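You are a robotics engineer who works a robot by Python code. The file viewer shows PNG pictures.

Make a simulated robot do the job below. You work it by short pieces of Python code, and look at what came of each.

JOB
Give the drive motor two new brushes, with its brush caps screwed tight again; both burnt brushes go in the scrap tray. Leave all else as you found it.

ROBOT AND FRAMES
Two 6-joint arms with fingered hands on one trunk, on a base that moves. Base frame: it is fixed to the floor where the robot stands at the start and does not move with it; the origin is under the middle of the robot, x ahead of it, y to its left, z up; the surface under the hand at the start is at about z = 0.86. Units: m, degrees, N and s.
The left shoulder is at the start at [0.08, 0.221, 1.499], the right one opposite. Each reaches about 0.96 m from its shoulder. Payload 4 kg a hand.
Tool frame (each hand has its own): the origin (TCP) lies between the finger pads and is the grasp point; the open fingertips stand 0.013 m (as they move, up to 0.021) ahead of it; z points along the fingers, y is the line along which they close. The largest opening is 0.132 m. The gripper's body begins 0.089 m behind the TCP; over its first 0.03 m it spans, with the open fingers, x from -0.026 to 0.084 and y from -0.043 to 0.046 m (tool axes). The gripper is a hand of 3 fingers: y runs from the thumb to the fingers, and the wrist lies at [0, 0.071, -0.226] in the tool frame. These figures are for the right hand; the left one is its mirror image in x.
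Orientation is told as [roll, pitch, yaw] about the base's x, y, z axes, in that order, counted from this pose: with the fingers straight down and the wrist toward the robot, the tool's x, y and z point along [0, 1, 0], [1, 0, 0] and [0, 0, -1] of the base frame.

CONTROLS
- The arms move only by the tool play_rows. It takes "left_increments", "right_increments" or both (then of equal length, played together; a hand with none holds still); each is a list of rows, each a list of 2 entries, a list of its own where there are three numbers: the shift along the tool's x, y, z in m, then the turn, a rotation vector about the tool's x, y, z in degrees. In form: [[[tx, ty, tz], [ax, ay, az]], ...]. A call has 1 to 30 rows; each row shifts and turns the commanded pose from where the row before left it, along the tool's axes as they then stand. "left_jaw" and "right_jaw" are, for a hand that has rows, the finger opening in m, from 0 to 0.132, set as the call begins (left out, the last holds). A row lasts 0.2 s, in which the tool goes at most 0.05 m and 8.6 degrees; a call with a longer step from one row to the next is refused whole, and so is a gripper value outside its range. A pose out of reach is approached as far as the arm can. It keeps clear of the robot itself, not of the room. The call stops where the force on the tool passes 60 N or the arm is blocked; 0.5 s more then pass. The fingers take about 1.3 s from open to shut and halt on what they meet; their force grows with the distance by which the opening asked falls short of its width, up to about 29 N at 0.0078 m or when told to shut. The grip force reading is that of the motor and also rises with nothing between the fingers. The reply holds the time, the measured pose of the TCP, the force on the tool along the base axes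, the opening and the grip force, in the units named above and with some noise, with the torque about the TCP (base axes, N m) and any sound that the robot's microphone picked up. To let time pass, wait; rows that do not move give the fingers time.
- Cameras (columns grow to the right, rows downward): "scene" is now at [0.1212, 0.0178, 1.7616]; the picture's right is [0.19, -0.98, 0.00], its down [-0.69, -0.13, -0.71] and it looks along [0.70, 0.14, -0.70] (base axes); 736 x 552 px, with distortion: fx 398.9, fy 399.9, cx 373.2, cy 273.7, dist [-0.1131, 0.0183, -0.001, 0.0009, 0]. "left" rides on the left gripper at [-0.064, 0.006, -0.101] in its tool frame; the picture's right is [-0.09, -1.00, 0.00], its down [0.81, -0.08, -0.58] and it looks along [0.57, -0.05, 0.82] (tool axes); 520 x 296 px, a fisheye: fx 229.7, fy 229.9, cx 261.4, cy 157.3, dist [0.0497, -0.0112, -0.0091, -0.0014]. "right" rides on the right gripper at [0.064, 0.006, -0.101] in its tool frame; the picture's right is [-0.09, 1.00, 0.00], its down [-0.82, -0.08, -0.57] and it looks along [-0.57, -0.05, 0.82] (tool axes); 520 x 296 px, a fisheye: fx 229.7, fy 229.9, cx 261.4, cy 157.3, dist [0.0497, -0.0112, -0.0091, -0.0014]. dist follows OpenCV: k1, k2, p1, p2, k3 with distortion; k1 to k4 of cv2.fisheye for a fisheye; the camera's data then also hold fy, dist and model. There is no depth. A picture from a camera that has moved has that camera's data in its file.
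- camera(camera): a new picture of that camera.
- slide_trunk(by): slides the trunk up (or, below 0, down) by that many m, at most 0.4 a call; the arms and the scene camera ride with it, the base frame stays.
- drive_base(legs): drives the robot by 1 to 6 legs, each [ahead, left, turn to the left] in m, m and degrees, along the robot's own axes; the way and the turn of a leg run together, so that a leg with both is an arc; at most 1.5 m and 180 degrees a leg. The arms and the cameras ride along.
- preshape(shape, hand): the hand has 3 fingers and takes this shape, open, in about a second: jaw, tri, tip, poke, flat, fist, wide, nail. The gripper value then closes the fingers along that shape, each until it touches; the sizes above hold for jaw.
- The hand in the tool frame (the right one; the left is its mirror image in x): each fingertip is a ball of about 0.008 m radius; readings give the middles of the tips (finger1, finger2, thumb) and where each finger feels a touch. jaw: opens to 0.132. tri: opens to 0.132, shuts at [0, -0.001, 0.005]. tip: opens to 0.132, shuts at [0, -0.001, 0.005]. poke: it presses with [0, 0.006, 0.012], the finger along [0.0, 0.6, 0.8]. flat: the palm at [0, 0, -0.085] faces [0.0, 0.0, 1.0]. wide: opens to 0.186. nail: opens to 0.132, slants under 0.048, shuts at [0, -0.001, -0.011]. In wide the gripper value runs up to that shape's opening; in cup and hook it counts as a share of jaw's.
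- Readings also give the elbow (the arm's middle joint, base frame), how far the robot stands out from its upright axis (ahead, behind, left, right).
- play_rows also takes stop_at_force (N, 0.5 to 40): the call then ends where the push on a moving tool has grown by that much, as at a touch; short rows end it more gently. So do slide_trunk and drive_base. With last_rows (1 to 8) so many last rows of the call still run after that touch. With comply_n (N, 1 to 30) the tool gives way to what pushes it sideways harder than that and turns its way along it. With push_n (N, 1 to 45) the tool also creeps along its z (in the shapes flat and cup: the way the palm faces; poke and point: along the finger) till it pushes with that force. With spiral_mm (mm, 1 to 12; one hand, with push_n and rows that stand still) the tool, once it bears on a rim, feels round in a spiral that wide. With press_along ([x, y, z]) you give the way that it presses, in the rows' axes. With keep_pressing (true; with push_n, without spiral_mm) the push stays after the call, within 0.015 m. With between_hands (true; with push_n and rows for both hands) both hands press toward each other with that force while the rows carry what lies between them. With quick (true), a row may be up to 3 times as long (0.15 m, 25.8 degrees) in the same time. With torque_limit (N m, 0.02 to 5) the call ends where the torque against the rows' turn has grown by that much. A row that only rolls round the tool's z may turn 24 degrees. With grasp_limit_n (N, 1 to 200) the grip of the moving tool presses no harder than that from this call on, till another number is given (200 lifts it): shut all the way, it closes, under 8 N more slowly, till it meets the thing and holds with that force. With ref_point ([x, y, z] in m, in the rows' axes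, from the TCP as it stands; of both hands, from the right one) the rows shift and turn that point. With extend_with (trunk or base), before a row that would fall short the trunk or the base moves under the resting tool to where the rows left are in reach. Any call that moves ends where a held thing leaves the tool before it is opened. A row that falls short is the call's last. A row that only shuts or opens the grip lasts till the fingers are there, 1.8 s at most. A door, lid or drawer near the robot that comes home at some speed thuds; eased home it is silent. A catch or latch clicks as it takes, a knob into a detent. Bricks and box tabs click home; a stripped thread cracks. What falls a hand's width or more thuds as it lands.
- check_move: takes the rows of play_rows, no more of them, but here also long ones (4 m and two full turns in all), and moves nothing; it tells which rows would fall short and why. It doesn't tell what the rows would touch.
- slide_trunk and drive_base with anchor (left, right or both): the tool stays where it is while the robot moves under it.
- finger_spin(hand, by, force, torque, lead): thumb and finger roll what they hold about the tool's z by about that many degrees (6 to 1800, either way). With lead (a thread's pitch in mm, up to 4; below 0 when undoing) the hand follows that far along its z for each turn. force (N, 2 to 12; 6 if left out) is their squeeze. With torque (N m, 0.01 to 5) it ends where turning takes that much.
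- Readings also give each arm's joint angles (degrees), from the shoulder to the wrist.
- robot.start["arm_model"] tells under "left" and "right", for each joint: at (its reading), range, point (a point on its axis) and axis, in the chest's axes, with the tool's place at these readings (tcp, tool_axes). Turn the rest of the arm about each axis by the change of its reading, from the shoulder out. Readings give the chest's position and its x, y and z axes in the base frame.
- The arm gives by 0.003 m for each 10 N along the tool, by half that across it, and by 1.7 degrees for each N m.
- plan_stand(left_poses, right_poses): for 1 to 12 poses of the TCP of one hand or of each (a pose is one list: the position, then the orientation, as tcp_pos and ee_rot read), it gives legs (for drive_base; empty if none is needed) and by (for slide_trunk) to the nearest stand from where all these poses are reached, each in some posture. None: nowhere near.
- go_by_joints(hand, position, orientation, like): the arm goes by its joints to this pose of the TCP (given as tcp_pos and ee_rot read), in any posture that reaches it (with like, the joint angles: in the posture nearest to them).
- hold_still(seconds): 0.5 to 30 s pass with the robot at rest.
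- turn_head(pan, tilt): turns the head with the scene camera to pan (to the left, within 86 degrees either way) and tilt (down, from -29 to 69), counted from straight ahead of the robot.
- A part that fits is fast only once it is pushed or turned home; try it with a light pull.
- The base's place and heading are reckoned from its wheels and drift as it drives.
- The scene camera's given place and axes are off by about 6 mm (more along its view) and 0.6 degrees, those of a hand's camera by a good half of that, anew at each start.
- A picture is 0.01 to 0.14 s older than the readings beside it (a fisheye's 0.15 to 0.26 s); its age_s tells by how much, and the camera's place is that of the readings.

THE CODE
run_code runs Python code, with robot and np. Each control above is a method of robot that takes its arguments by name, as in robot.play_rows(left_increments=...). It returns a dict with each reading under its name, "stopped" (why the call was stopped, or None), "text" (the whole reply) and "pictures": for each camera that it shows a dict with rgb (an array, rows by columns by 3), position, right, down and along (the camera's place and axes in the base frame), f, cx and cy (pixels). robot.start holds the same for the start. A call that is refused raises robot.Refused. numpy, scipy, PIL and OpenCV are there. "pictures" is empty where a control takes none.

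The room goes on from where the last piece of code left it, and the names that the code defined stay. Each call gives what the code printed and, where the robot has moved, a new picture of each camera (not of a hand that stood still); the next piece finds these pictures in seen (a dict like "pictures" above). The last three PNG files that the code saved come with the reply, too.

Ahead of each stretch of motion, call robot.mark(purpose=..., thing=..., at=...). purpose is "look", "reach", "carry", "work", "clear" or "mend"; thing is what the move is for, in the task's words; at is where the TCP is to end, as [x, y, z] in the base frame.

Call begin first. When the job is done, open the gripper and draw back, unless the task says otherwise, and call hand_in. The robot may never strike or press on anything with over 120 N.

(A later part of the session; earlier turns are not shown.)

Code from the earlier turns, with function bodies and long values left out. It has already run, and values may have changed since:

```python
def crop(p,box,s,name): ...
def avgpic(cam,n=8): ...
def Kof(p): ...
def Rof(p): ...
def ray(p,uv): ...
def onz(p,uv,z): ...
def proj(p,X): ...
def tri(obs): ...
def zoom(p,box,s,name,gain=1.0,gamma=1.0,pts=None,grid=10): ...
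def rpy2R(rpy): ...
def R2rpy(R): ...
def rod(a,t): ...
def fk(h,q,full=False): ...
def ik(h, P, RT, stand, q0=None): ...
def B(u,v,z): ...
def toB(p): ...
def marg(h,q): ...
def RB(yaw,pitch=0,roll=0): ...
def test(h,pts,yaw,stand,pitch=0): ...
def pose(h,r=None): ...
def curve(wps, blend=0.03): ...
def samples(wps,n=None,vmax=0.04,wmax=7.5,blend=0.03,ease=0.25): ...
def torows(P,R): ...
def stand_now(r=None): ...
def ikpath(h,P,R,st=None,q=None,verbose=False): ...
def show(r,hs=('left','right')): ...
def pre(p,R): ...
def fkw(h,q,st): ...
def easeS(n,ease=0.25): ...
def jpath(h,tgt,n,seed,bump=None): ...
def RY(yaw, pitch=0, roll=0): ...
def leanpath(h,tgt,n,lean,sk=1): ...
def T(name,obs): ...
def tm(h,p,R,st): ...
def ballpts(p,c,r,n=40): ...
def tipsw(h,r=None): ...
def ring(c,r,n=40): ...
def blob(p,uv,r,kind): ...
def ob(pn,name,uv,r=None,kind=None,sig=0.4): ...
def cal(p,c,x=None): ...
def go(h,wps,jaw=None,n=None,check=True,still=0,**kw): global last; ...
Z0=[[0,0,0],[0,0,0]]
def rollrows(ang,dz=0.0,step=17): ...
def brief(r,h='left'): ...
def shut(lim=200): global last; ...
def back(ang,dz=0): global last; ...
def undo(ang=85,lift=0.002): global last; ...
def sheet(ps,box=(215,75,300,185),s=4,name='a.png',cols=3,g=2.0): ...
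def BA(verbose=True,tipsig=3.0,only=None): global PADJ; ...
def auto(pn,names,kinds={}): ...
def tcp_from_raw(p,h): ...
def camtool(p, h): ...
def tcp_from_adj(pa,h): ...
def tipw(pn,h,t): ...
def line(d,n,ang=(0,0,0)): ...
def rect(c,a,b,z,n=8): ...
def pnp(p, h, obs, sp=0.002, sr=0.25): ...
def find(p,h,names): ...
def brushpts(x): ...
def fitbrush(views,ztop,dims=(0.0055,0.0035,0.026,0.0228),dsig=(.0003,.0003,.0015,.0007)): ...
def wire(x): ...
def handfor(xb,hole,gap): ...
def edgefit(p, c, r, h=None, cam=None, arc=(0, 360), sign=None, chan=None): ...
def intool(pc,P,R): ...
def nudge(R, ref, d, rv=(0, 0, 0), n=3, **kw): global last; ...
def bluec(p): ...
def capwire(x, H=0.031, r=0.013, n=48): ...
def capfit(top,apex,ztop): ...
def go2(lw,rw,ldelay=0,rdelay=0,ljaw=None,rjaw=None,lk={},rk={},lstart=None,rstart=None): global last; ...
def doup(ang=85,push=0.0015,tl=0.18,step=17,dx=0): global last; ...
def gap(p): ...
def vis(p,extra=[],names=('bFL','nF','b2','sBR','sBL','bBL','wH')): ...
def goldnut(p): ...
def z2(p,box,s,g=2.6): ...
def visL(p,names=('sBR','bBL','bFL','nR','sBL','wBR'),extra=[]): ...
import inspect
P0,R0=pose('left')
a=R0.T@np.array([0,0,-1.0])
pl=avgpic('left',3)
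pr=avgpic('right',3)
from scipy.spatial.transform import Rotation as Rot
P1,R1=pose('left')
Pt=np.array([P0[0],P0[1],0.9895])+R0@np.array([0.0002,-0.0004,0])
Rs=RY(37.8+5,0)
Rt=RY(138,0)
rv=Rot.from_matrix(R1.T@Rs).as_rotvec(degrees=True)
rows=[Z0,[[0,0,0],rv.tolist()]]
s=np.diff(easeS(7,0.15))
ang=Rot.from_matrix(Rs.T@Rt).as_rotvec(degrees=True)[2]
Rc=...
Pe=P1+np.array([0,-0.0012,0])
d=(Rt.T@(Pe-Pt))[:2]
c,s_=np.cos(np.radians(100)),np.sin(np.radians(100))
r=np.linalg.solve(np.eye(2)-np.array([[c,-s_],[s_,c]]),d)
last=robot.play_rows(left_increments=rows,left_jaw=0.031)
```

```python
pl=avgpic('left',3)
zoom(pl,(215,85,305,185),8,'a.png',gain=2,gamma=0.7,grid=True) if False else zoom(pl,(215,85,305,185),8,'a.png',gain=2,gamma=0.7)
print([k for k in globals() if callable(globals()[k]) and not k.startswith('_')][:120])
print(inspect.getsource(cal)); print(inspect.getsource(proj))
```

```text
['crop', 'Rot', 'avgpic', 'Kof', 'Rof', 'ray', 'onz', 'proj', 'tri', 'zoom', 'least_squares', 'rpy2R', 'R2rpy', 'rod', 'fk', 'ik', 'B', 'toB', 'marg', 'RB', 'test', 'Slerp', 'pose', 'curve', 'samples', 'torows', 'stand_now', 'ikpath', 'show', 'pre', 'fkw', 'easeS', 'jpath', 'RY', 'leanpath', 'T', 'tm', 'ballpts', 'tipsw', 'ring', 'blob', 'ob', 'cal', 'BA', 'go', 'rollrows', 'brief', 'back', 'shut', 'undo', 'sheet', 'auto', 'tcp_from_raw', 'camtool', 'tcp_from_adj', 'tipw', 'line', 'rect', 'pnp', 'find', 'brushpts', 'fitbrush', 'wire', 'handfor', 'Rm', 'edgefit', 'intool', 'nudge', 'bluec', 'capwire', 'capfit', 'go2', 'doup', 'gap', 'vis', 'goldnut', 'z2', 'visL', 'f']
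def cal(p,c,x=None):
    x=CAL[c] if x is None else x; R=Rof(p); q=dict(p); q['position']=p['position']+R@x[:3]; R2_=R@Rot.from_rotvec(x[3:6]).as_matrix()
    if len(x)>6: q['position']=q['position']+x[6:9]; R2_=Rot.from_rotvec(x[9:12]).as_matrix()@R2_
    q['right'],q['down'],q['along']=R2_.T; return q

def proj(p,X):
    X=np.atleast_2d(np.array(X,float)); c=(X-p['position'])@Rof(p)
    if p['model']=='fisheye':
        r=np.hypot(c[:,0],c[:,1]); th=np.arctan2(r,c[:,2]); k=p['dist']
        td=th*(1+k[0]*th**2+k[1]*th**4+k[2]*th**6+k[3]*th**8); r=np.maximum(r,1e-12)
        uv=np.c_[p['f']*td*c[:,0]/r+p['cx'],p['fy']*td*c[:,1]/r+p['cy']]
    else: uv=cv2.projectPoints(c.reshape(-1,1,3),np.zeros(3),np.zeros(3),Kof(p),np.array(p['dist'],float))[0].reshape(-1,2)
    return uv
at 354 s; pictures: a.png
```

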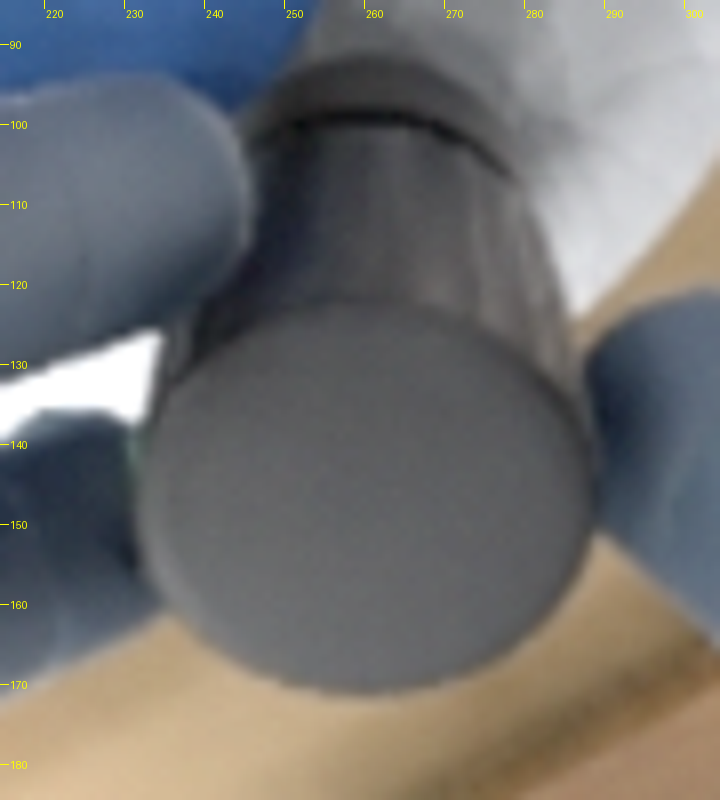

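```python
REF=[0.0012,-0.001,0]
tot=100
robot.mark(purpose='work',thing='right brush cap',at=pose('left')[0].round(4).tolist())
def stroke(first=False,lim=14,**k):
    global tot
    if not first:
        back(-100,-0.0006); shut(lim)
    y0=R2rpy(pose('left')[1])[2]
    doup(100,push=0.0009,**k); tot+=y0-R2rpy(pose('left')[1])[2]; print('total',round(tot))
    return last['stopped']
for i in range(3):
    if stroke(first=(i==0)): break
pl=avgpic('left',3); pr=avgpic('right',3)
zoom(pr,(50,120,170,220),7,'b.png',gain=1.6,gamma=0.7)
print(gap(pl))
```

```text
t 356.0 None [0.7306 0.0306 0.9899] yaw 37.9 F [-3.57, -0.29, 1.51] M [0.0, -0.02, 0.05] open 0.0194 g 14.6 tips [ 0.0128  0.0034  0.0142  0.0053 -0.0192  0.0021] []
total 200
t 358.8 None [0.7313 0.0329 0.9899] yaw 138.2 F [0.2, -0.1, 0.4] M [0.02, 0.05, 0.0] open 0.0314 g 0.1 tips [ 0.0234  0.006   0.023   0.0048 -0.0241  0.0041] []
t 360.5 None [0.7314 0.0325 0.9895] yaw 138.2 F [0.39, 0.09, 0.05] M [0.0, 0.02, -0.01] open 0.0183 g 11.0 tips [ 0.0152  0.0044  0.0162  0.0051 -0.0185  0.0047] []
t 362.5 None [0.7298 0.0298 0.9901] yaw 38.2 F [-2.81, -2.93, 1.51] M [0.0, 0.0, 0.05] open 0.0191 g 13.8 tips [ 0.0142  0.0055  0.0161  0.0034 -0.0185  0.0047] []
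total 300
t 365.6 None [0.7316 0.0325 0.9885] yaw 138.3 F [0.3, -0.9, -0.3] M [-0.02, 0.0, 0.02] open 0.0319 g 0.1 tips [ 0.0226  0.0048  0.0233  0.0057 -0.0253  0.0042] []
t 367.8 None [0.7316 0.0325 0.9881] yaw 138.3 F [0.3, 0.19, 0.15] M [0.01, 0.03, 0.03] open 0.0195 g 14.1 tips [ 0.0127  0.0053  0.0147  0.0054 -0.0201  0.0033] []
t 369.7 None [0.7307 0.0314 0.9865] yaw 38.2 F [0.11, -0.27, 0.48] M [0.03, -0.03, -0.02] open 0.019 g 14.1 tips [ 0.0127  0.0053  0.0147  0.0054 -0.0201  0.0033] []
total 400
[72, 71, 69, 66, 63, 57, 52, 49, 46, 41, 29, 19, 18, 20, 23, 24, 22, 12, 8, 18, 27, 27, 27, 26, 25, 24, 22, 22]
at 370 s; pictures: scene, left, b.png
```

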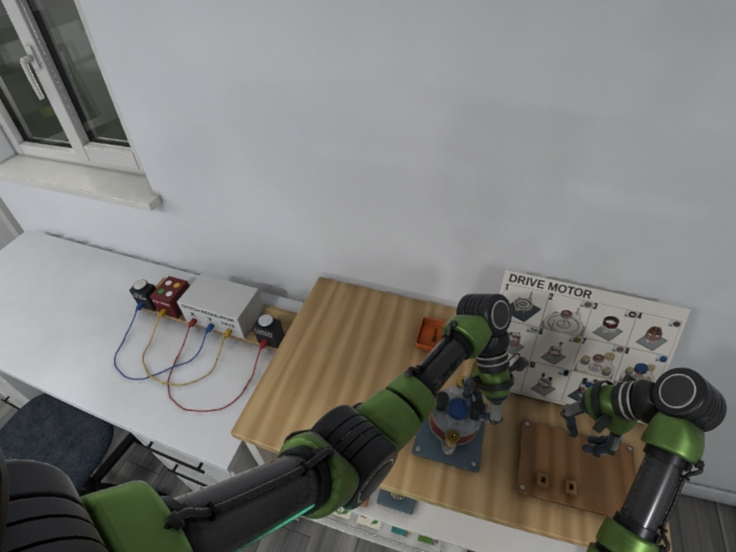

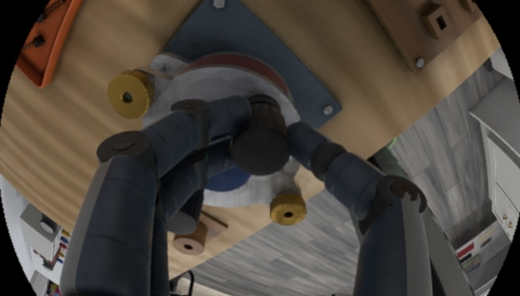

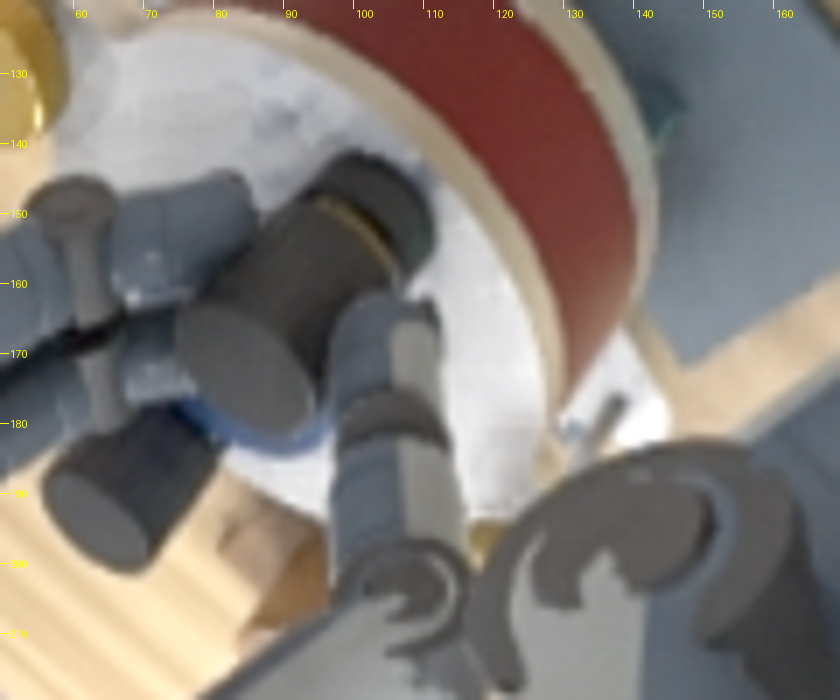

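```python
def stroke(lim=14,push=0.0007,**k):
    global tot
    z=pose('left')[0][2]
    back(-100,float(np.clip(z-0.9880,-0.002,0))); shut(lim)
    y0=R2rpy(pose('left')[1])[2]
    doup(100,push=push,**k); tot+=y0-R2rpy(pose('left')[1])[2]; print('total',round(tot))
    return last['stopped']
for i in range(4):
    if stroke(lim=14 if i<2 else 20): break
pl=avgpic('left',3); pr=avgpic('right',3)
zoom(pr,(50,120,170,220),7,'b.png',gain=1.6,gamma=0.7)
print(gap(pl))
```

```text
t 372.7 None [0.7304 0.0323 0.9889] yaw 138.4 F [-1.1, 0.0, -0.5] M [-0.02, -0.02, 0.0] open 0.0311 g 0.1 tips [ 0.0238  0.0053  0.0237  0.0056 -0.0244  0.0043] []
t 373.9 None [0.73   0.0323 0.9899] yaw 138.3 F [-0.44, -0.02, 0.09] M [-0.02, 0.04, 0.01] open 0.0214 g 10.6 tips [ 0.0144  0.0048  0.015   0.005  -0.021   0.0024] []
t 375.8 None [0.7315 0.0322 0.9879] yaw 38.2 F [-3.13, 2.82, 0.29] M [0.08, -0.01, 0.02] open 0.0207 g 14.6 tips [ 0.0123  0.0038  0.0138  0.0043 -0.021   0.0024] []
total 500
t 378.6 None [0.7307 0.0325 0.989 ] yaw 138.2 F [-0.6, -0.5, 0.7] M [-0.01, 0.0, 0.03] open 0.0309 g 0.0 tips [ 0.0223  0.0045  0.0243  0.005  -0.0237  0.0039] []
t 379.8 None [0.7297 0.0326 0.9896] yaw 138.2 F [0.02, 0.28, 0.4] M [0.02, 0.0, -0.01] open 0.019 g 6.0 tips [ 0.0139  0.006   0.0161  0.0048 -0.0219  0.0035] []
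t 382.4 None [0.7325 0.0311 0.9883] yaw 38.6 F [-1.82, 1.11, -0.19] M [0.04, -0.02, 0.01] open 0.0182 g 13.5 tips [ 0.013   0.0047  0.0147  0.0054 -0.0195  0.0038] []
total 600
t 386.2 None [0.7317 0.0326 0.9875] yaw 138.2 F [0.0, 0.6, -0.3] M [0.03, 0.0, -0.03] open 0.032 g 0.1 tips [ 0.0224  0.0049  0.0236  0.0052 -0.0256  0.0039] []
t 387.9 None [0.7324 0.0321 0.9882] yaw 138.1 F [0.46, -0.12, 0.21] M [0.0, 0.04, 0.02] open 0.0201 g 15.7 tips [ 0.0144  0.004   0.0165  0.0046 -0.018   0.0025] []
t 389.9 None [0.7299 0.0299 0.987 ] yaw 38.1 F [-2.12, -3.54, 0.19] M [0.03, -0.02, 0.04] open 0.0198 g 20.1 tips [ 0.0138  0.0038  0.0162  0.0046 -0.0193  0.0031] []
total 700
t 392.9 None [0.7317 0.0321 0.9894] yaw 138.3 F [-0.3, 0.0, 0.5] M [-0.01, 0.0, -0.04] open 0.0317 g 0.1 tips [ 0.023   0.0045  0.0233  0.0045 -0.0242  0.0044] []
t 394.2 None [0.7315 0.0322 0.9892] yaw 138.2 F [-0.11, 0.42, 0.29] M [0.02, -0.01, 0.01] open 0.0231 g 10.2 tips [ 0.0138  0.0039  0.0159  0.0051 -0.0215  0.003 ] []
t 396.8 None [0.7324 0.0308 0.9878] yaw 38.3 F [-0.71, 0.27, -0.27] M [0.03, -0.01, 0.0] open 0.021 g 19.9 tips [ 0.0121  0.0036  0.0147  0.0047 -0.0192  0.0033] []
total 800
[76, 74, 71, 68, 65, 61, 54, 50, 48, 40, 25, 18, 20, 22, 24, 23, 21, 21, 24, 27, 27, 26, 26, 26, 25, 24, 24, 23]
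at 397 s; pictures: scene, b.png
```

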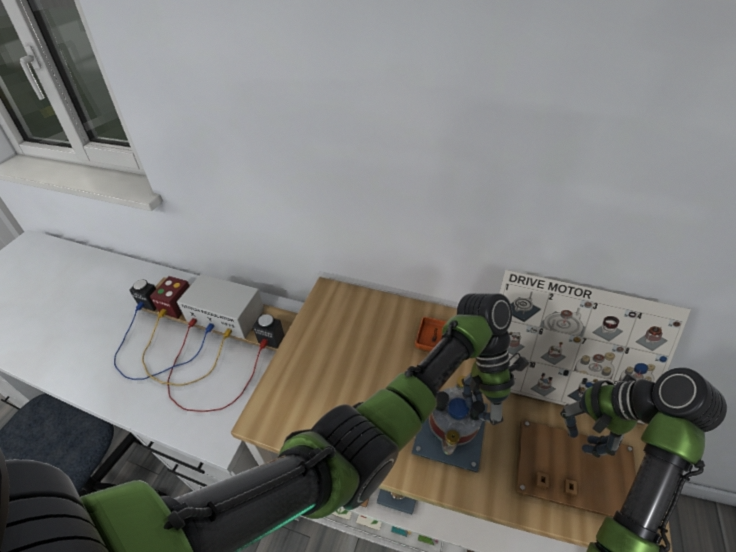

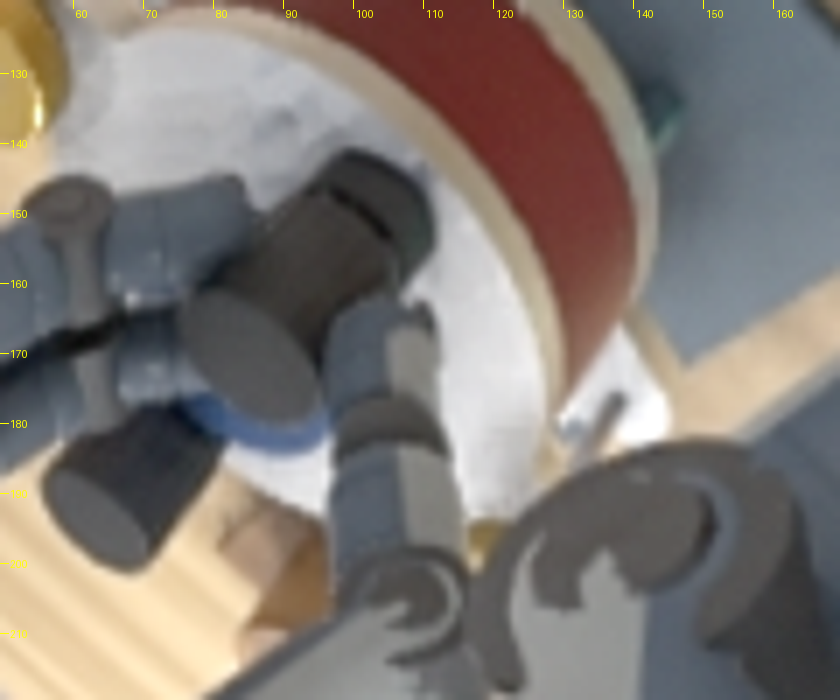

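```python
stroke(lim=20,push=0.0005,step=8,tl=0.2)
pl=avgpic('left',3); pr=avgpic('right',3)
zoom(pr,(50,120,170,220),7,'b.png',gain=1.6,gamma=0.7)
print(gap(pl))
```

```text
t 399.6 None [0.732  0.0315 0.9867] yaw 138.4 F [-0.3, 0.4, -0.1] M [0.02, -0.01, 0.01] open 0.0313 g 0.1 tips [ 0.0223  0.0052  0.0248  0.0046 -0.0249  0.0039] []
t 400.8 None [0.7312 0.0328 0.9871] yaw 138.3 F [-0.05, 0.27, -0.26] M [0.0, 0.0, -0.02] open 0.0229 g 8.9 tips [ 0.0145  0.0055  0.0184  0.0053 -0.0207  0.0036] []
t 404.1 None [0.7309 0.0304 0.9867] yaw 38.0 F [-3.3, -0.66, -0.12] M [0.06, 0.02, 0.01] open 0.0209 g 19.9 tips [ 0.0132  0.0035  0.0162  0.0047 -0.0189  0.0027] []
total 900
[81, 80, 78, 75, 73, 69, 63, 59, 55, 53, 48, 29, 19, 20, 23, 25, 26, 25, 20, 22, 26, 25, 24, 24, 24, 23, 23, 23]
at 404 s; pictures: scene, b.png
```

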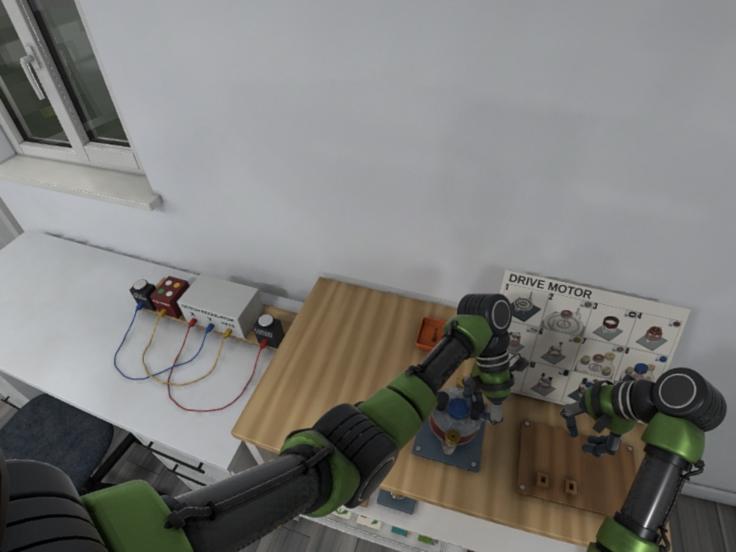

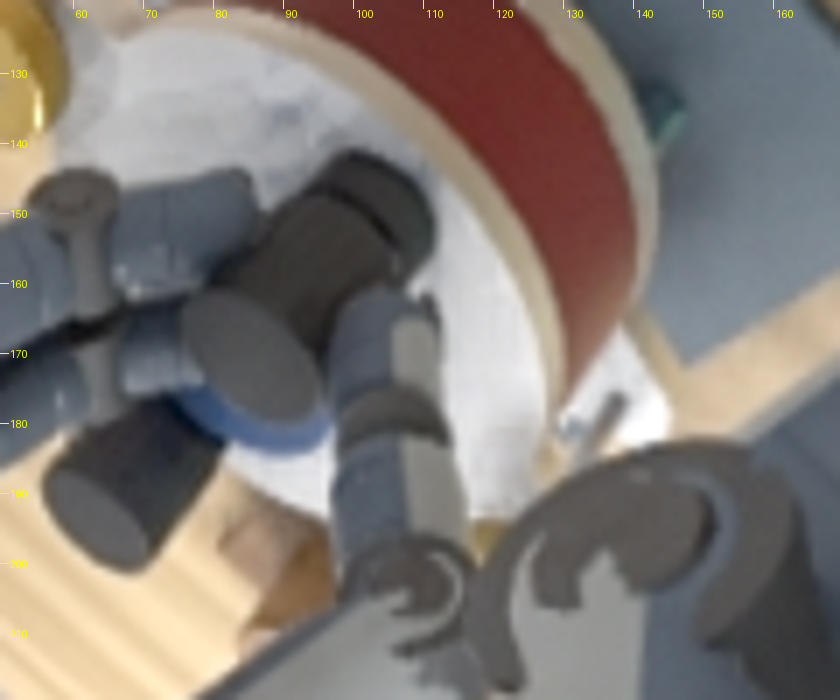

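```python
stroke(lim=20,push=0.0004,step=7,tl=0.2)
pl=avgpic('left',3); pr=avgpic('right',3)
zoom(pr,(50,120,170,220),7,'b.png',gain=1.6,gamma=0.7)
print(gap(pl))
```

```text
t 407.1 None [0.7302 0.0332 0.9884] yaw 138.2 F [-0.6, 0.3, -0.4] M [0.06, 0.0, 0.01] open 0.0321 g 0.1 tips [ 0.0227  0.0049  0.0228  0.005  -0.0233  0.0037] []
t 408.3 None [0.7299 0.0335 0.9883] yaw 138.1 F [-0.16, 0.01, 0.24] M [0.0, 0.0, -0.01] open 0.0238 g 9.3 tips [ 0.0152  0.0054  0.0183  0.0051 -0.0222  0.0045] []
t 410.6 stopped in row 8 (left hand): the torque grew by the amount asked; the commanded pose is now the measured one [0.7309 0.0319 0.9882] yaw 95.2 F [0.3, 2.0, -0.1] M [0.02, 0.05, 0.16] open 0.0216 g 19.7 tips [ 0.0121  0.0039  0.0152  0.0046 -0.0198  0.0033] []
total 943
[60, 60, 57, 54, 50, 46, 43, 40, 37, 31, 20, 17, 18, 19, 20, 19, 20, 22, 24, 25, 25, 25, 26, 26, 25, 25, 25, 25]
at 411 s; pictures: scene, left, b.png
```

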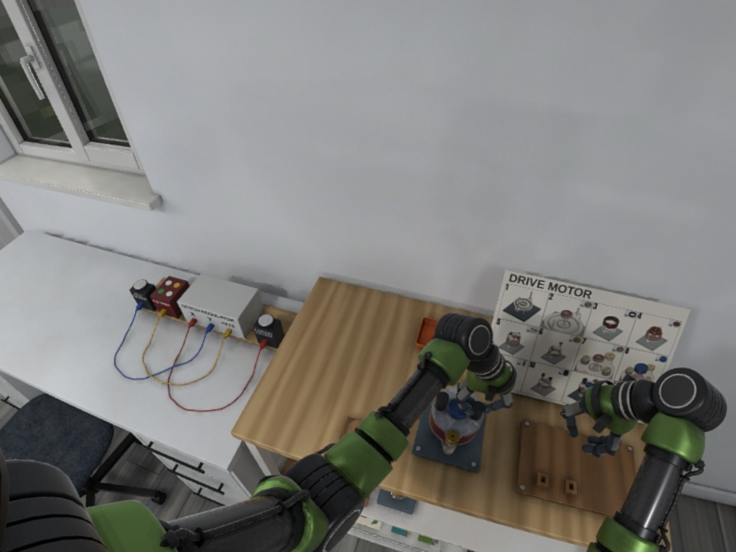

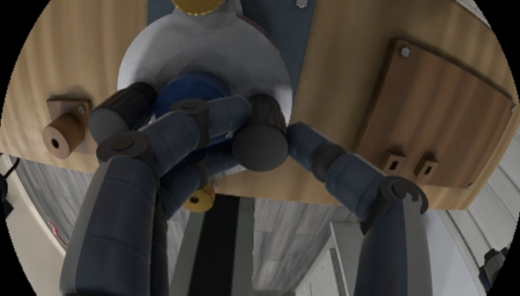

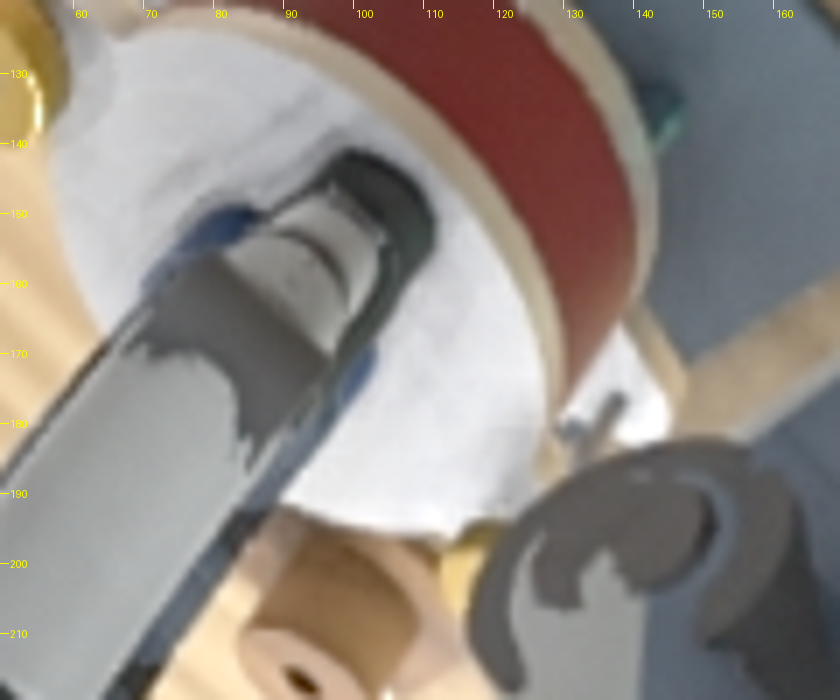

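```python
last=robot.play_rows(left_increments=[[[0,0,0],[0,0,1.5]]]*6+[Z0]*2,ref_point=REF,torque_limit=0.12); brief(last)
print(last['text'][-500:])
```

```text
t 411.7 stopped in row 4 (left hand): the torque grew by the amount asked; the commanded pose is now the measured one [0.7309 0.0318 0.9882] yaw 92.3 F [-1.0, 0.5, -0.1] M [0.01, 0.04, 0.2] open 0.0211 g 20.7 tips [ 0.0121  0.0039  0.0146  0.0039 -0.0198  0.0033] []
ight_elbow: [0.3796, -0.0663, 1.1303]
left joints allow a turn about the tool's z of: [60.0, -50.0]
trunk travel left (down, up): [-0.751, 0.089]
robot x, y, heading: [0.1525, 0.1234, 18.1]
stands out: [0.637, 0.29, 0.318, 0.431]
chest position: [0.1574, 0.1246, 1.4981]
chest axes: [[0.9498, 0.3128, -0.0024], [-0.3128, 0.9498, 0.0009], [0.0026, -0.0001, 1.0]]
head pan, tilt: [11.0, 44.3]
stopped in row 4 (left hand): the torque grew by the amount asked; the commanded pose is now the measured one
at 412 s; pictures: scene
```

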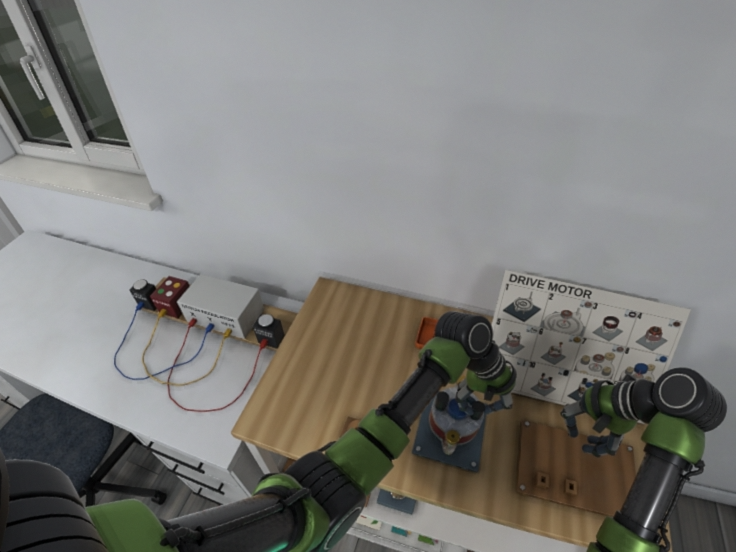

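```python
last=robot.play_rows(left_increments=[[[0,0,0],[0,0,1.2]]]*3+[Z0]*2,ref_point=REF,torque_limit=0.14); brief(last)
print(last['text'][-300:])
```

```text
t 413.6 None [0.7308 0.0316 0.9881] yaw 89.0 F [-0.52, 0.35, 0.38] M [0.04, 0.0, 0.3] open 0.0212 g 19.6 tips [ 0.0133  0.0046  0.0142  0.004  -0.0198  0.0033] []
.0, -50.0]
trunk travel left (down, up): [-0.751, 0.089]
robot x, y, heading: [0.1525, 0.1234, 18.1]
stands out: [0.638, 0.29, 0.317, 0.431]
chest position: [0.1575, 0.1246, 1.4981]
chest axes: [[0.9498, 0.3128, -0.0024], [-0.3128, 0.9498, 0.001], [0.0026, -0.0002, 1.0]]
head pan, tilt: [11.0, 44.3]
at 414 s; pictures: scene, left
```

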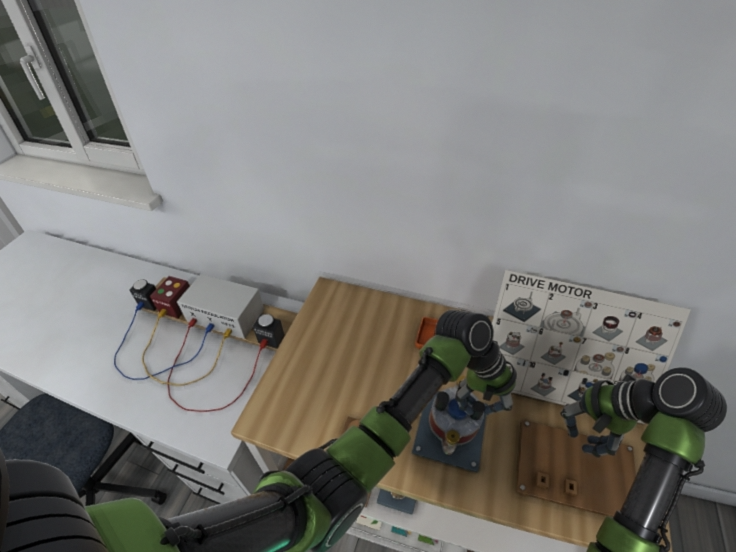

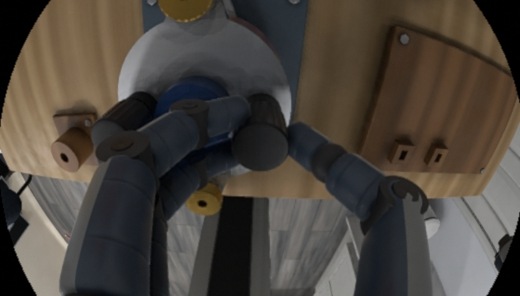

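```python
P,R=pose('left'); Pr,Rr=pose('right')
lw=[(P+[0,0,0.06],R),(B(0.66,0.25,1.08),RY(80,0))]
rw=[(B(0.66,-0.19,1.08),Rr)]
Ps,Rs_=samples([(P,R)]+lw,blend=0.02); print(np.array([toB(p) for p in Ps]))
```

```text
[[0.7308 0.0316 0.9881]
 [0.7308 0.0316 0.9957]
 [0.7308 0.0316 1.0185]
 [0.7268 0.044  1.0492]
 [0.7152 0.0797 1.0551]
 [0.7036 0.1155 1.0604]
 [0.6919 0.1514 1.0656]
 [0.6803 0.1872 1.0708]
 [0.6693 0.2213 1.0758]
 [0.6623 0.2428 1.079 ]
 [0.66   0.25   1.08  ]]
at 414 s; pictures: none, as the robot has not moved
```

```python
robot.mark(purpose='clear',thing='right brush cap',at=B(0.66,0.25,1.08).round(4).tolist())
go2(lw,rw,ldelay=2,rdelay=2,ljaw=0.04,rjaw=0.06,lk=dict(blend=0.02),rk=dict(vmax=0.012))
brief(last,'left'); brief(last,'right')
ps=avgpic('scene',4); pl=avgpic('left',3); pr=avgpic('right',3)
zoom(ps,(395,300,605,510),5,'a.png',gain=1.5,gamma=0.8)
zoom(pl,(0,0,520,296),2,'b.png',gain=1.5,gamma=0.8)
zoom(pr,(0,0,520,296),2,'c.png',gain=1.3,gamma=0.8)
```

```text
rows 12 min gap 0.204 [0.2, 0.2, 0.2, 0.21, 0.21, 0.23, 0.27, 0.31, 0.34, 0.38, 0.41, 0.43, 0.44]
left hand would fall short: row 10, 11, 12 (row 10: joint 5 at its end (1 is at the shoulder); short by 0.018 m and 1.0 degrees; no clear posture reaches the last pose from here; it does with the base 0.0 m ahead and 0.1 to the left; it does with the tool turned by [11.0, -10.0, 0.0] degrees about the base axes; with extend_with the robot looks for a place from which the rows are in reach)
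left fingertips at the last pose, as now bent (base frame): [[0.612, 0.391, 1.074], [0.588, 0.391, 1.074], [0.6, 0.358, 1.076]]
right fingertips at the last pose, as now bent (base frame): [[0.693, -0.073, 1.075], [0.67, -0.067, 1.075], [0.689, -0.038, 1.076]]
t 413.6 None [0.7308 0.0316 0.9881] yaw 89.0 F [-0.52, 0.35, 0.38] M [0.04, 0.0, 0.3] open 0.0212 g 19.6 tips [ 0.0133  0.0046  0.0142  0.004  -0.0198  0.0033] []
t 413.6 None [ 0.6897 -0.1594  1.0486] yaw -115.0 F [-0.17, 0.17, -0.04] M [-0.02, 0.01, 0.04] open 0.0174 g 0.0 tips [ 0.0156  0.0053  0.0148  0.0049 -0.0165  0.0047] []
at 414 s; pictures: scene, a.png, b.png, c.png
```

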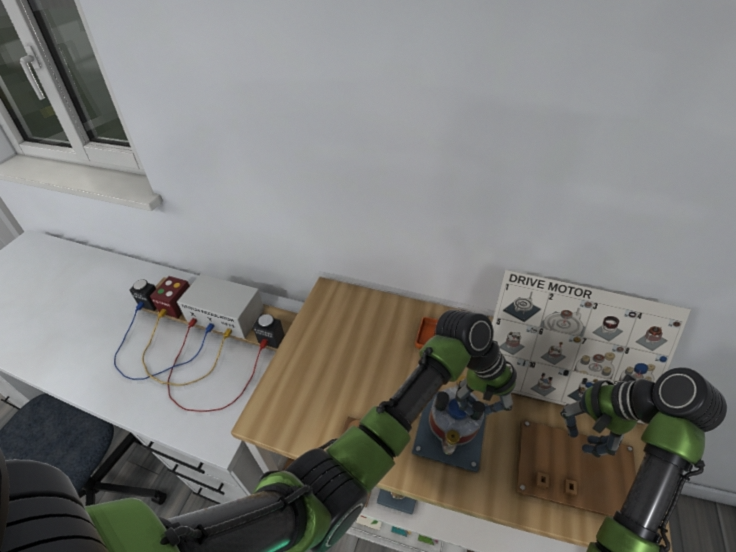

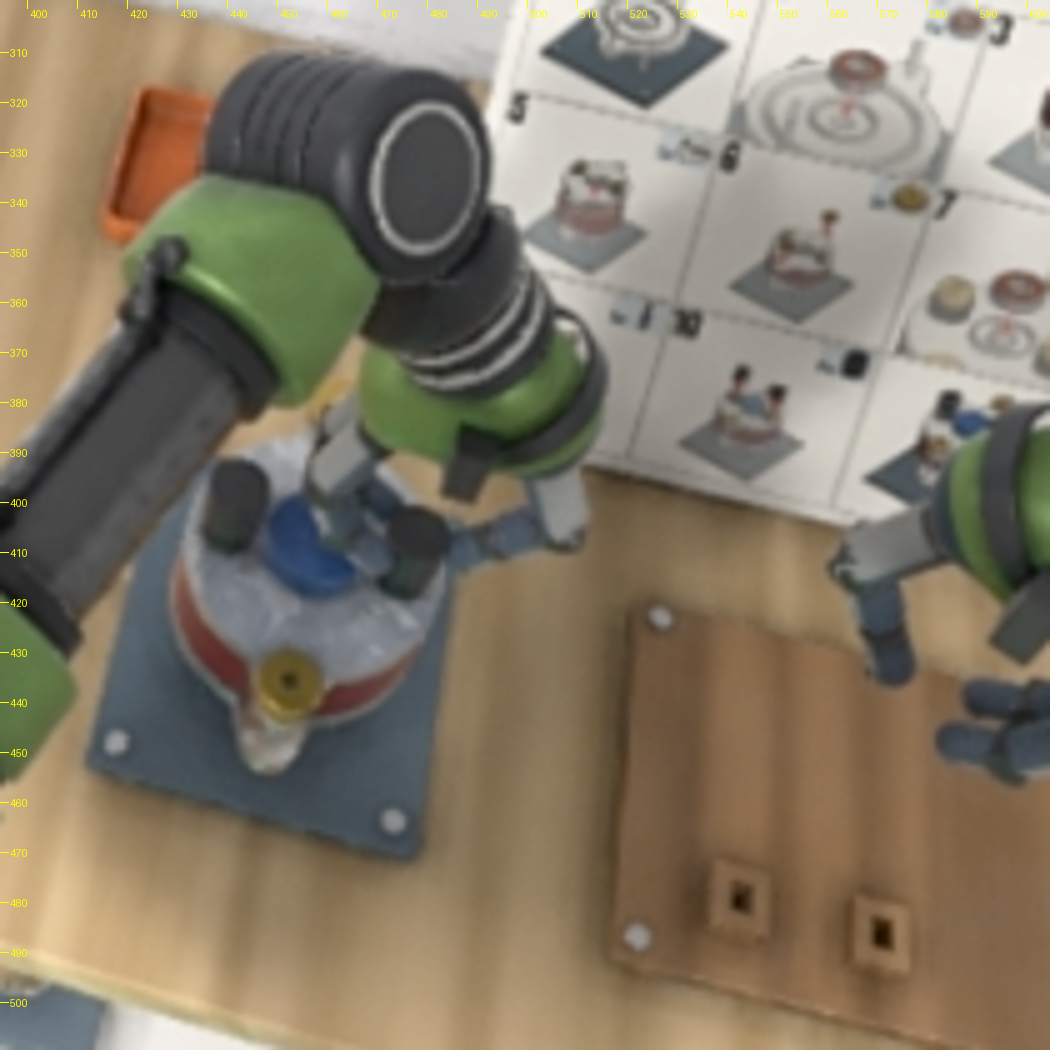

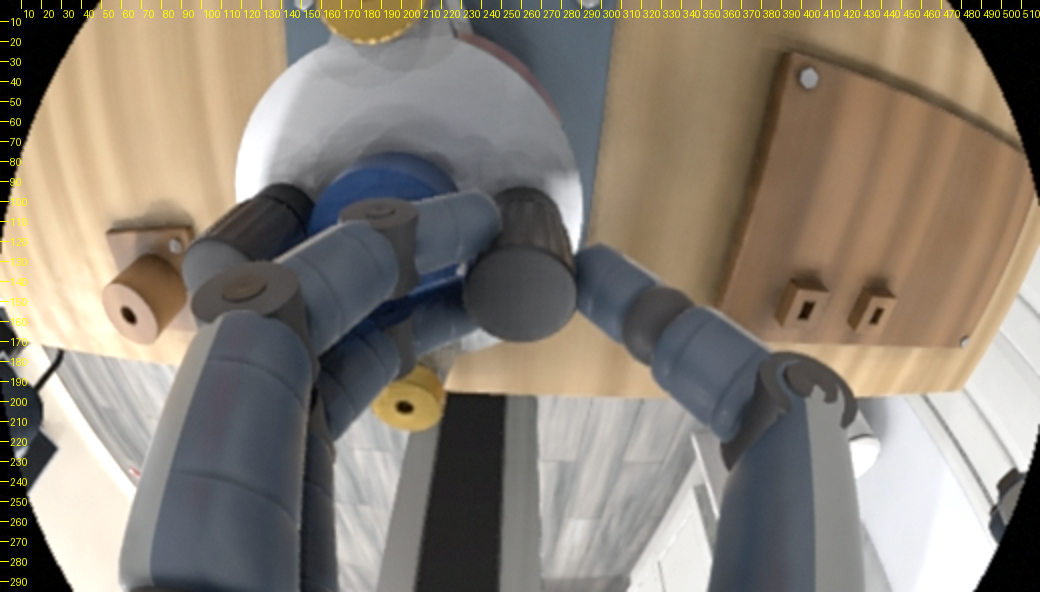

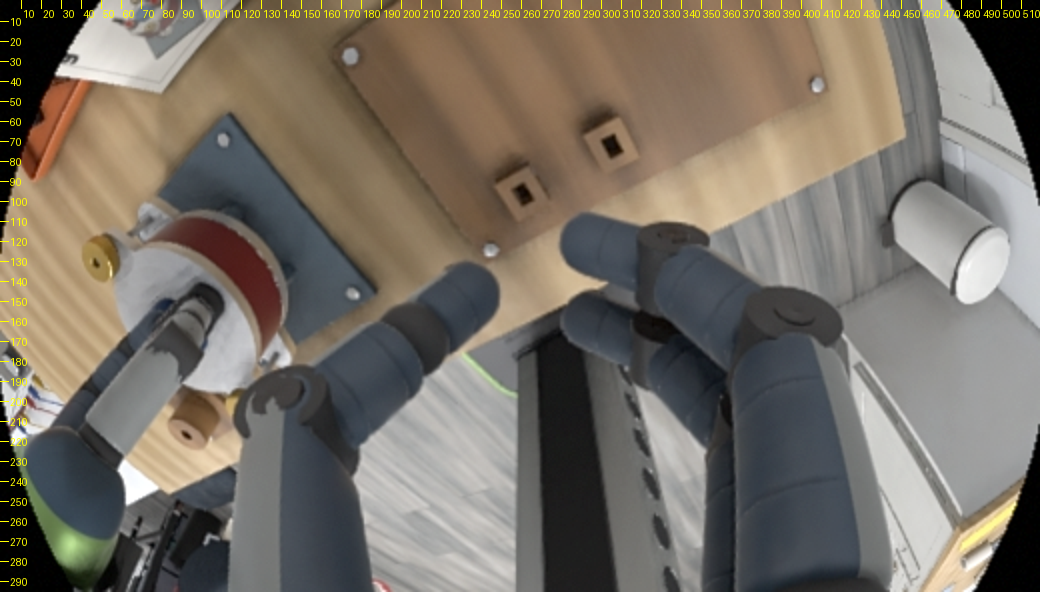

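```python
for e,y in [((0.72,0.27,1.06),89),((0.70,0.27,1.06),89),((0.74,0.28,1.07),89),((0.70,0.27,1.06),110)]:
    lw=[(P+[0,0,0.055],R),(B(*e),RY(y,0))]
    Ps,Rs_=samples([(P,R)]+lw,blend=0.02)
    print(e,y,robot.check_move(left_increments=torows(Ps,Rs_))['text'][:120])
```

```text
(0.72, 0.27, 1.06) 89 every row is in reach
left fingertips at the last pose, as now bent (base frame): [[0.665, 0.423, 1.054], [0.641, 0.42, 
(0.7, 0.27, 1.06) 89 every row is in reach
left fingertips at the last pose, as now bent (base frame): [[0.645, 0.419, 1.054], [0.621, 0.416,
(0.74, 0.28, 1.07) 89 every row is in reach
left fingertips at the last pose, as now bent (base frame): [[0.683, 0.437, 1.064], [0.659, 0.434,
(0.7, 0.27, 1.06) 110 every row is in reach
left fingertips at the last pose, as now bent (base frame): [[0.639, 0.422, 1.054], [0.618, 0.41,
at 414 s; pictures: scene
```

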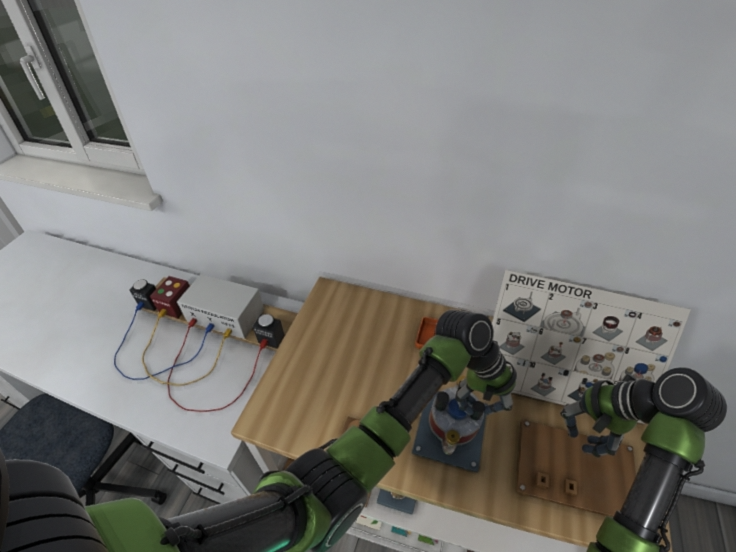

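```python
lw=[(P+[0,0,0.055],R),(B(0.70,0.27,1.06),R)]
robot.mark(purpose='clear',thing='right brush cap',at=B(0.70,0.27,1.06).round(4).tolist())
go2(lw,rw,ldelay=2,rdelay=2,ljaw=0.04,rjaw=0.06,lk=dict(blend=0.02),rk=dict(vmax=0.012))
brief(last,'left'); brief(last,'right')
ps=avgpic('scene',4); pl=avgpic('left',3); pr=avgpic('right',3)
zoom(ps,(395,300,605,510),5,'a.png',gain=1.5,gamma=0.8)
zoom(pl,(260,20,460,220),5,'b.png',gain=1.5,gamma=0.8)
zoom(pr,(40,90,200,230),6,'c.png',gain=1.3,gamma=0.8)
```

```text
rows 12 min gap 0.204 [0.2, 0.2, 0.2, 0.21, 0.21, 0.23, 0.28, 0.32, 0.36, 0.4, 0.43, 0.45, 0.46]
t 417.6 stopped None
left B [0.7041 0.2729 1.0602] rpyB [ 0.3 -0.2 88.5] F [-0.3, -0.5, -0.3] M [0.01, -0.01, 0.0] open 0.0399 grip 0.0 q [-4.2, 19.1, 0.0, 99.4, 44.4, -114.1, 106.4]
right B [ 0.6614 -0.1888  1.0798] rpyB [  -0.3    0.1 -115. ] F [-0.1, -1.0, -0.5] M [0.0, 0.01, 0.04] open 0.0596 grip 0.1 q [28.0, 6.4, 0.0, 120.8, 45.4, -115.5, 118.7]
t 417.6 None [0.7041 0.2729 1.0602] yaw 88.5 F [-0.3, -0.5, -0.3] M [0.01, -0.01, 0.0] open 0.0399 g 0.0 tips [ 0.0275  0.0052  0.0281  0.0047 -0.0288  0.0034] []
t 417.6 None [ 0.6614 -0.1888  1.0798] yaw -115.0 F [-0.1, -1.0, -0.5] M [0.0, 0.01, 0.04] open 0.0596 g 0.1 tips [ 0.0385  0.0047  0.0375  0.0048 -0.0383  0.0042] []
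at 418 s; pictures: scene, right, left, a.png, b.png, c.png
```

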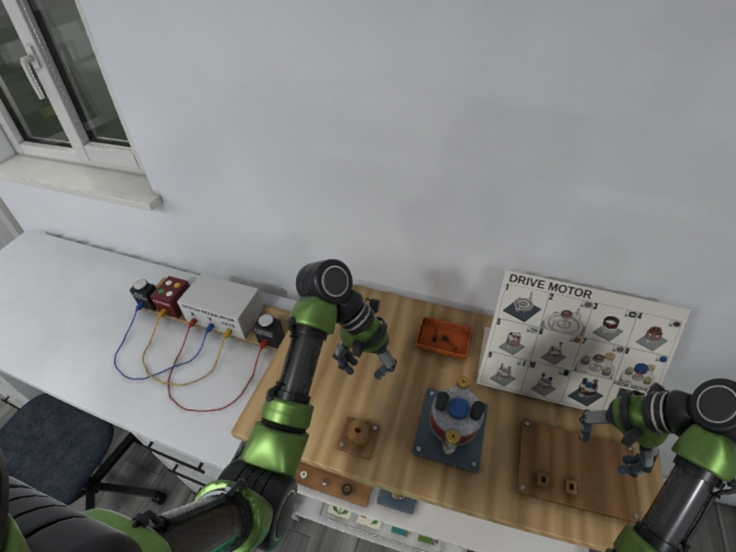

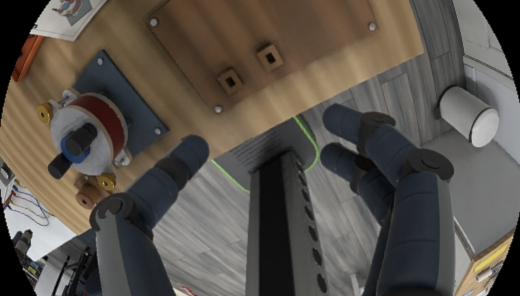

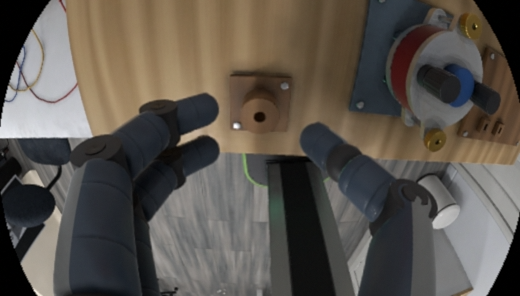

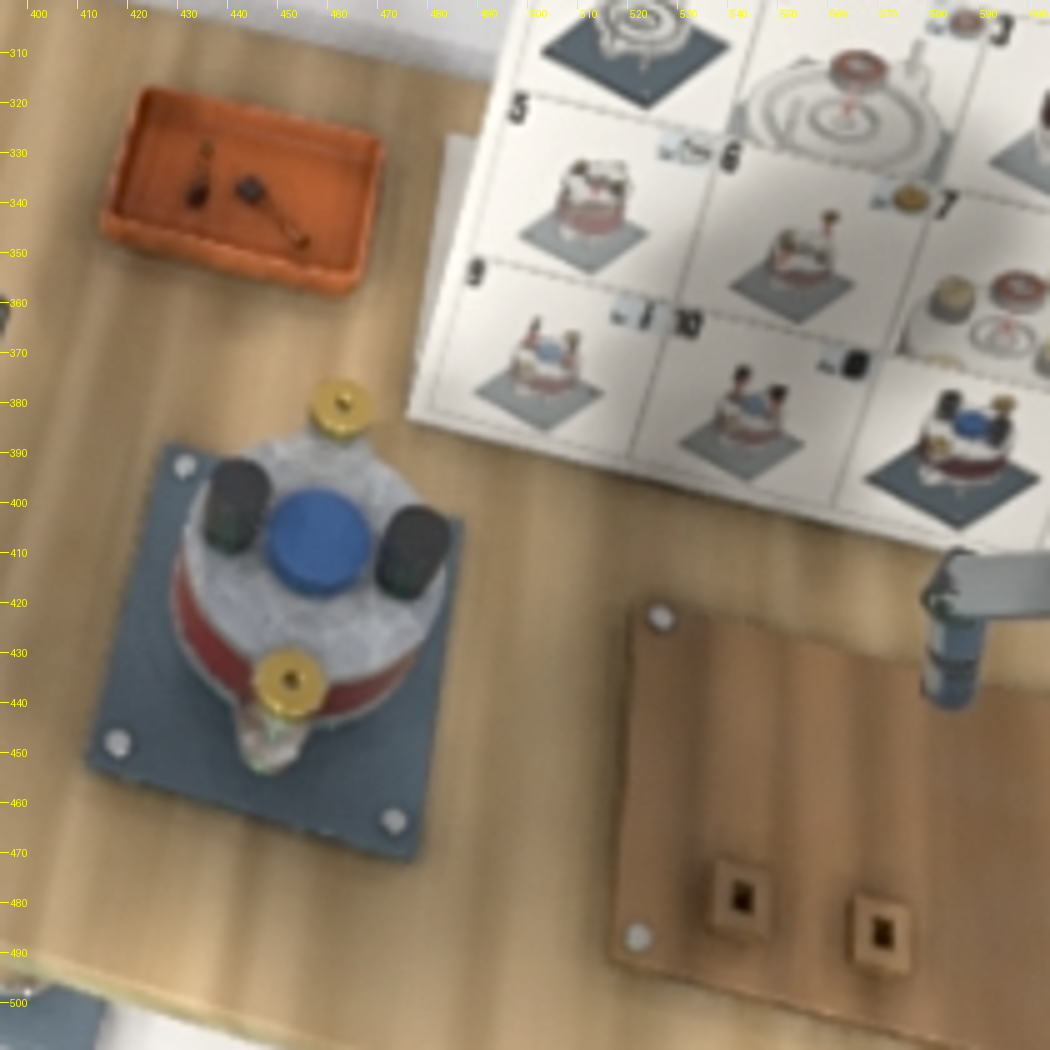

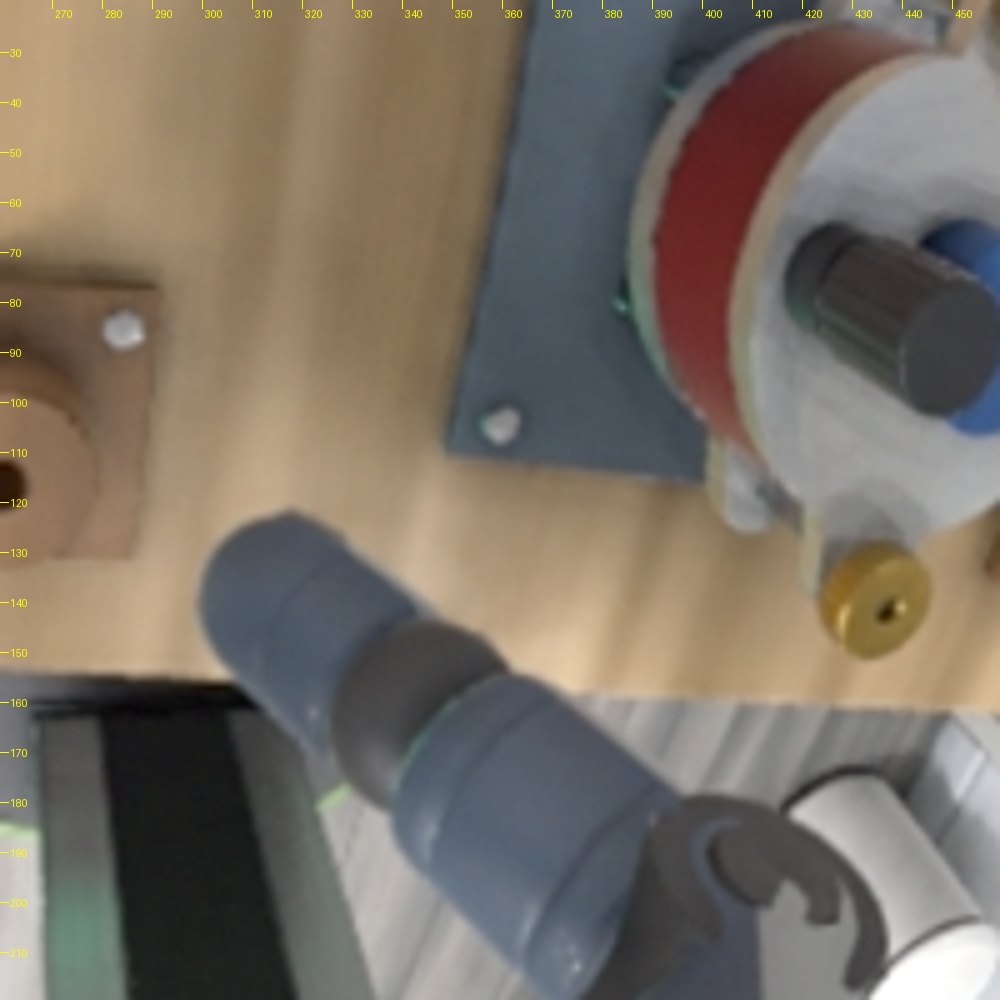

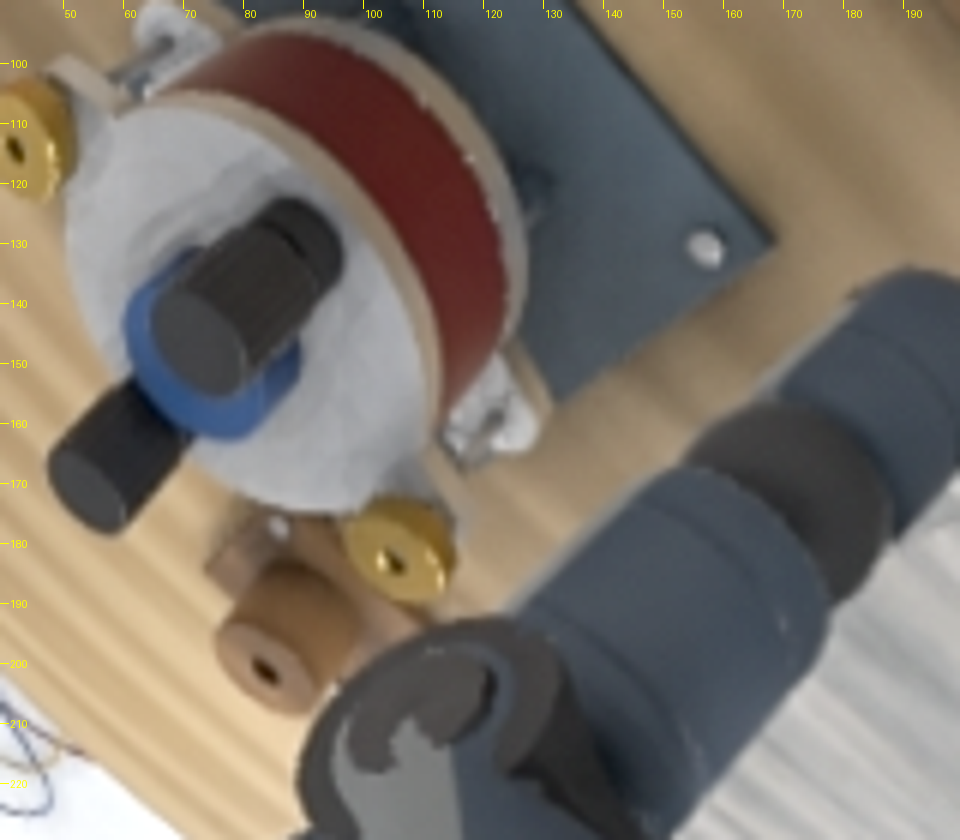

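Request:
hand_in()

```text
Handed in.
```

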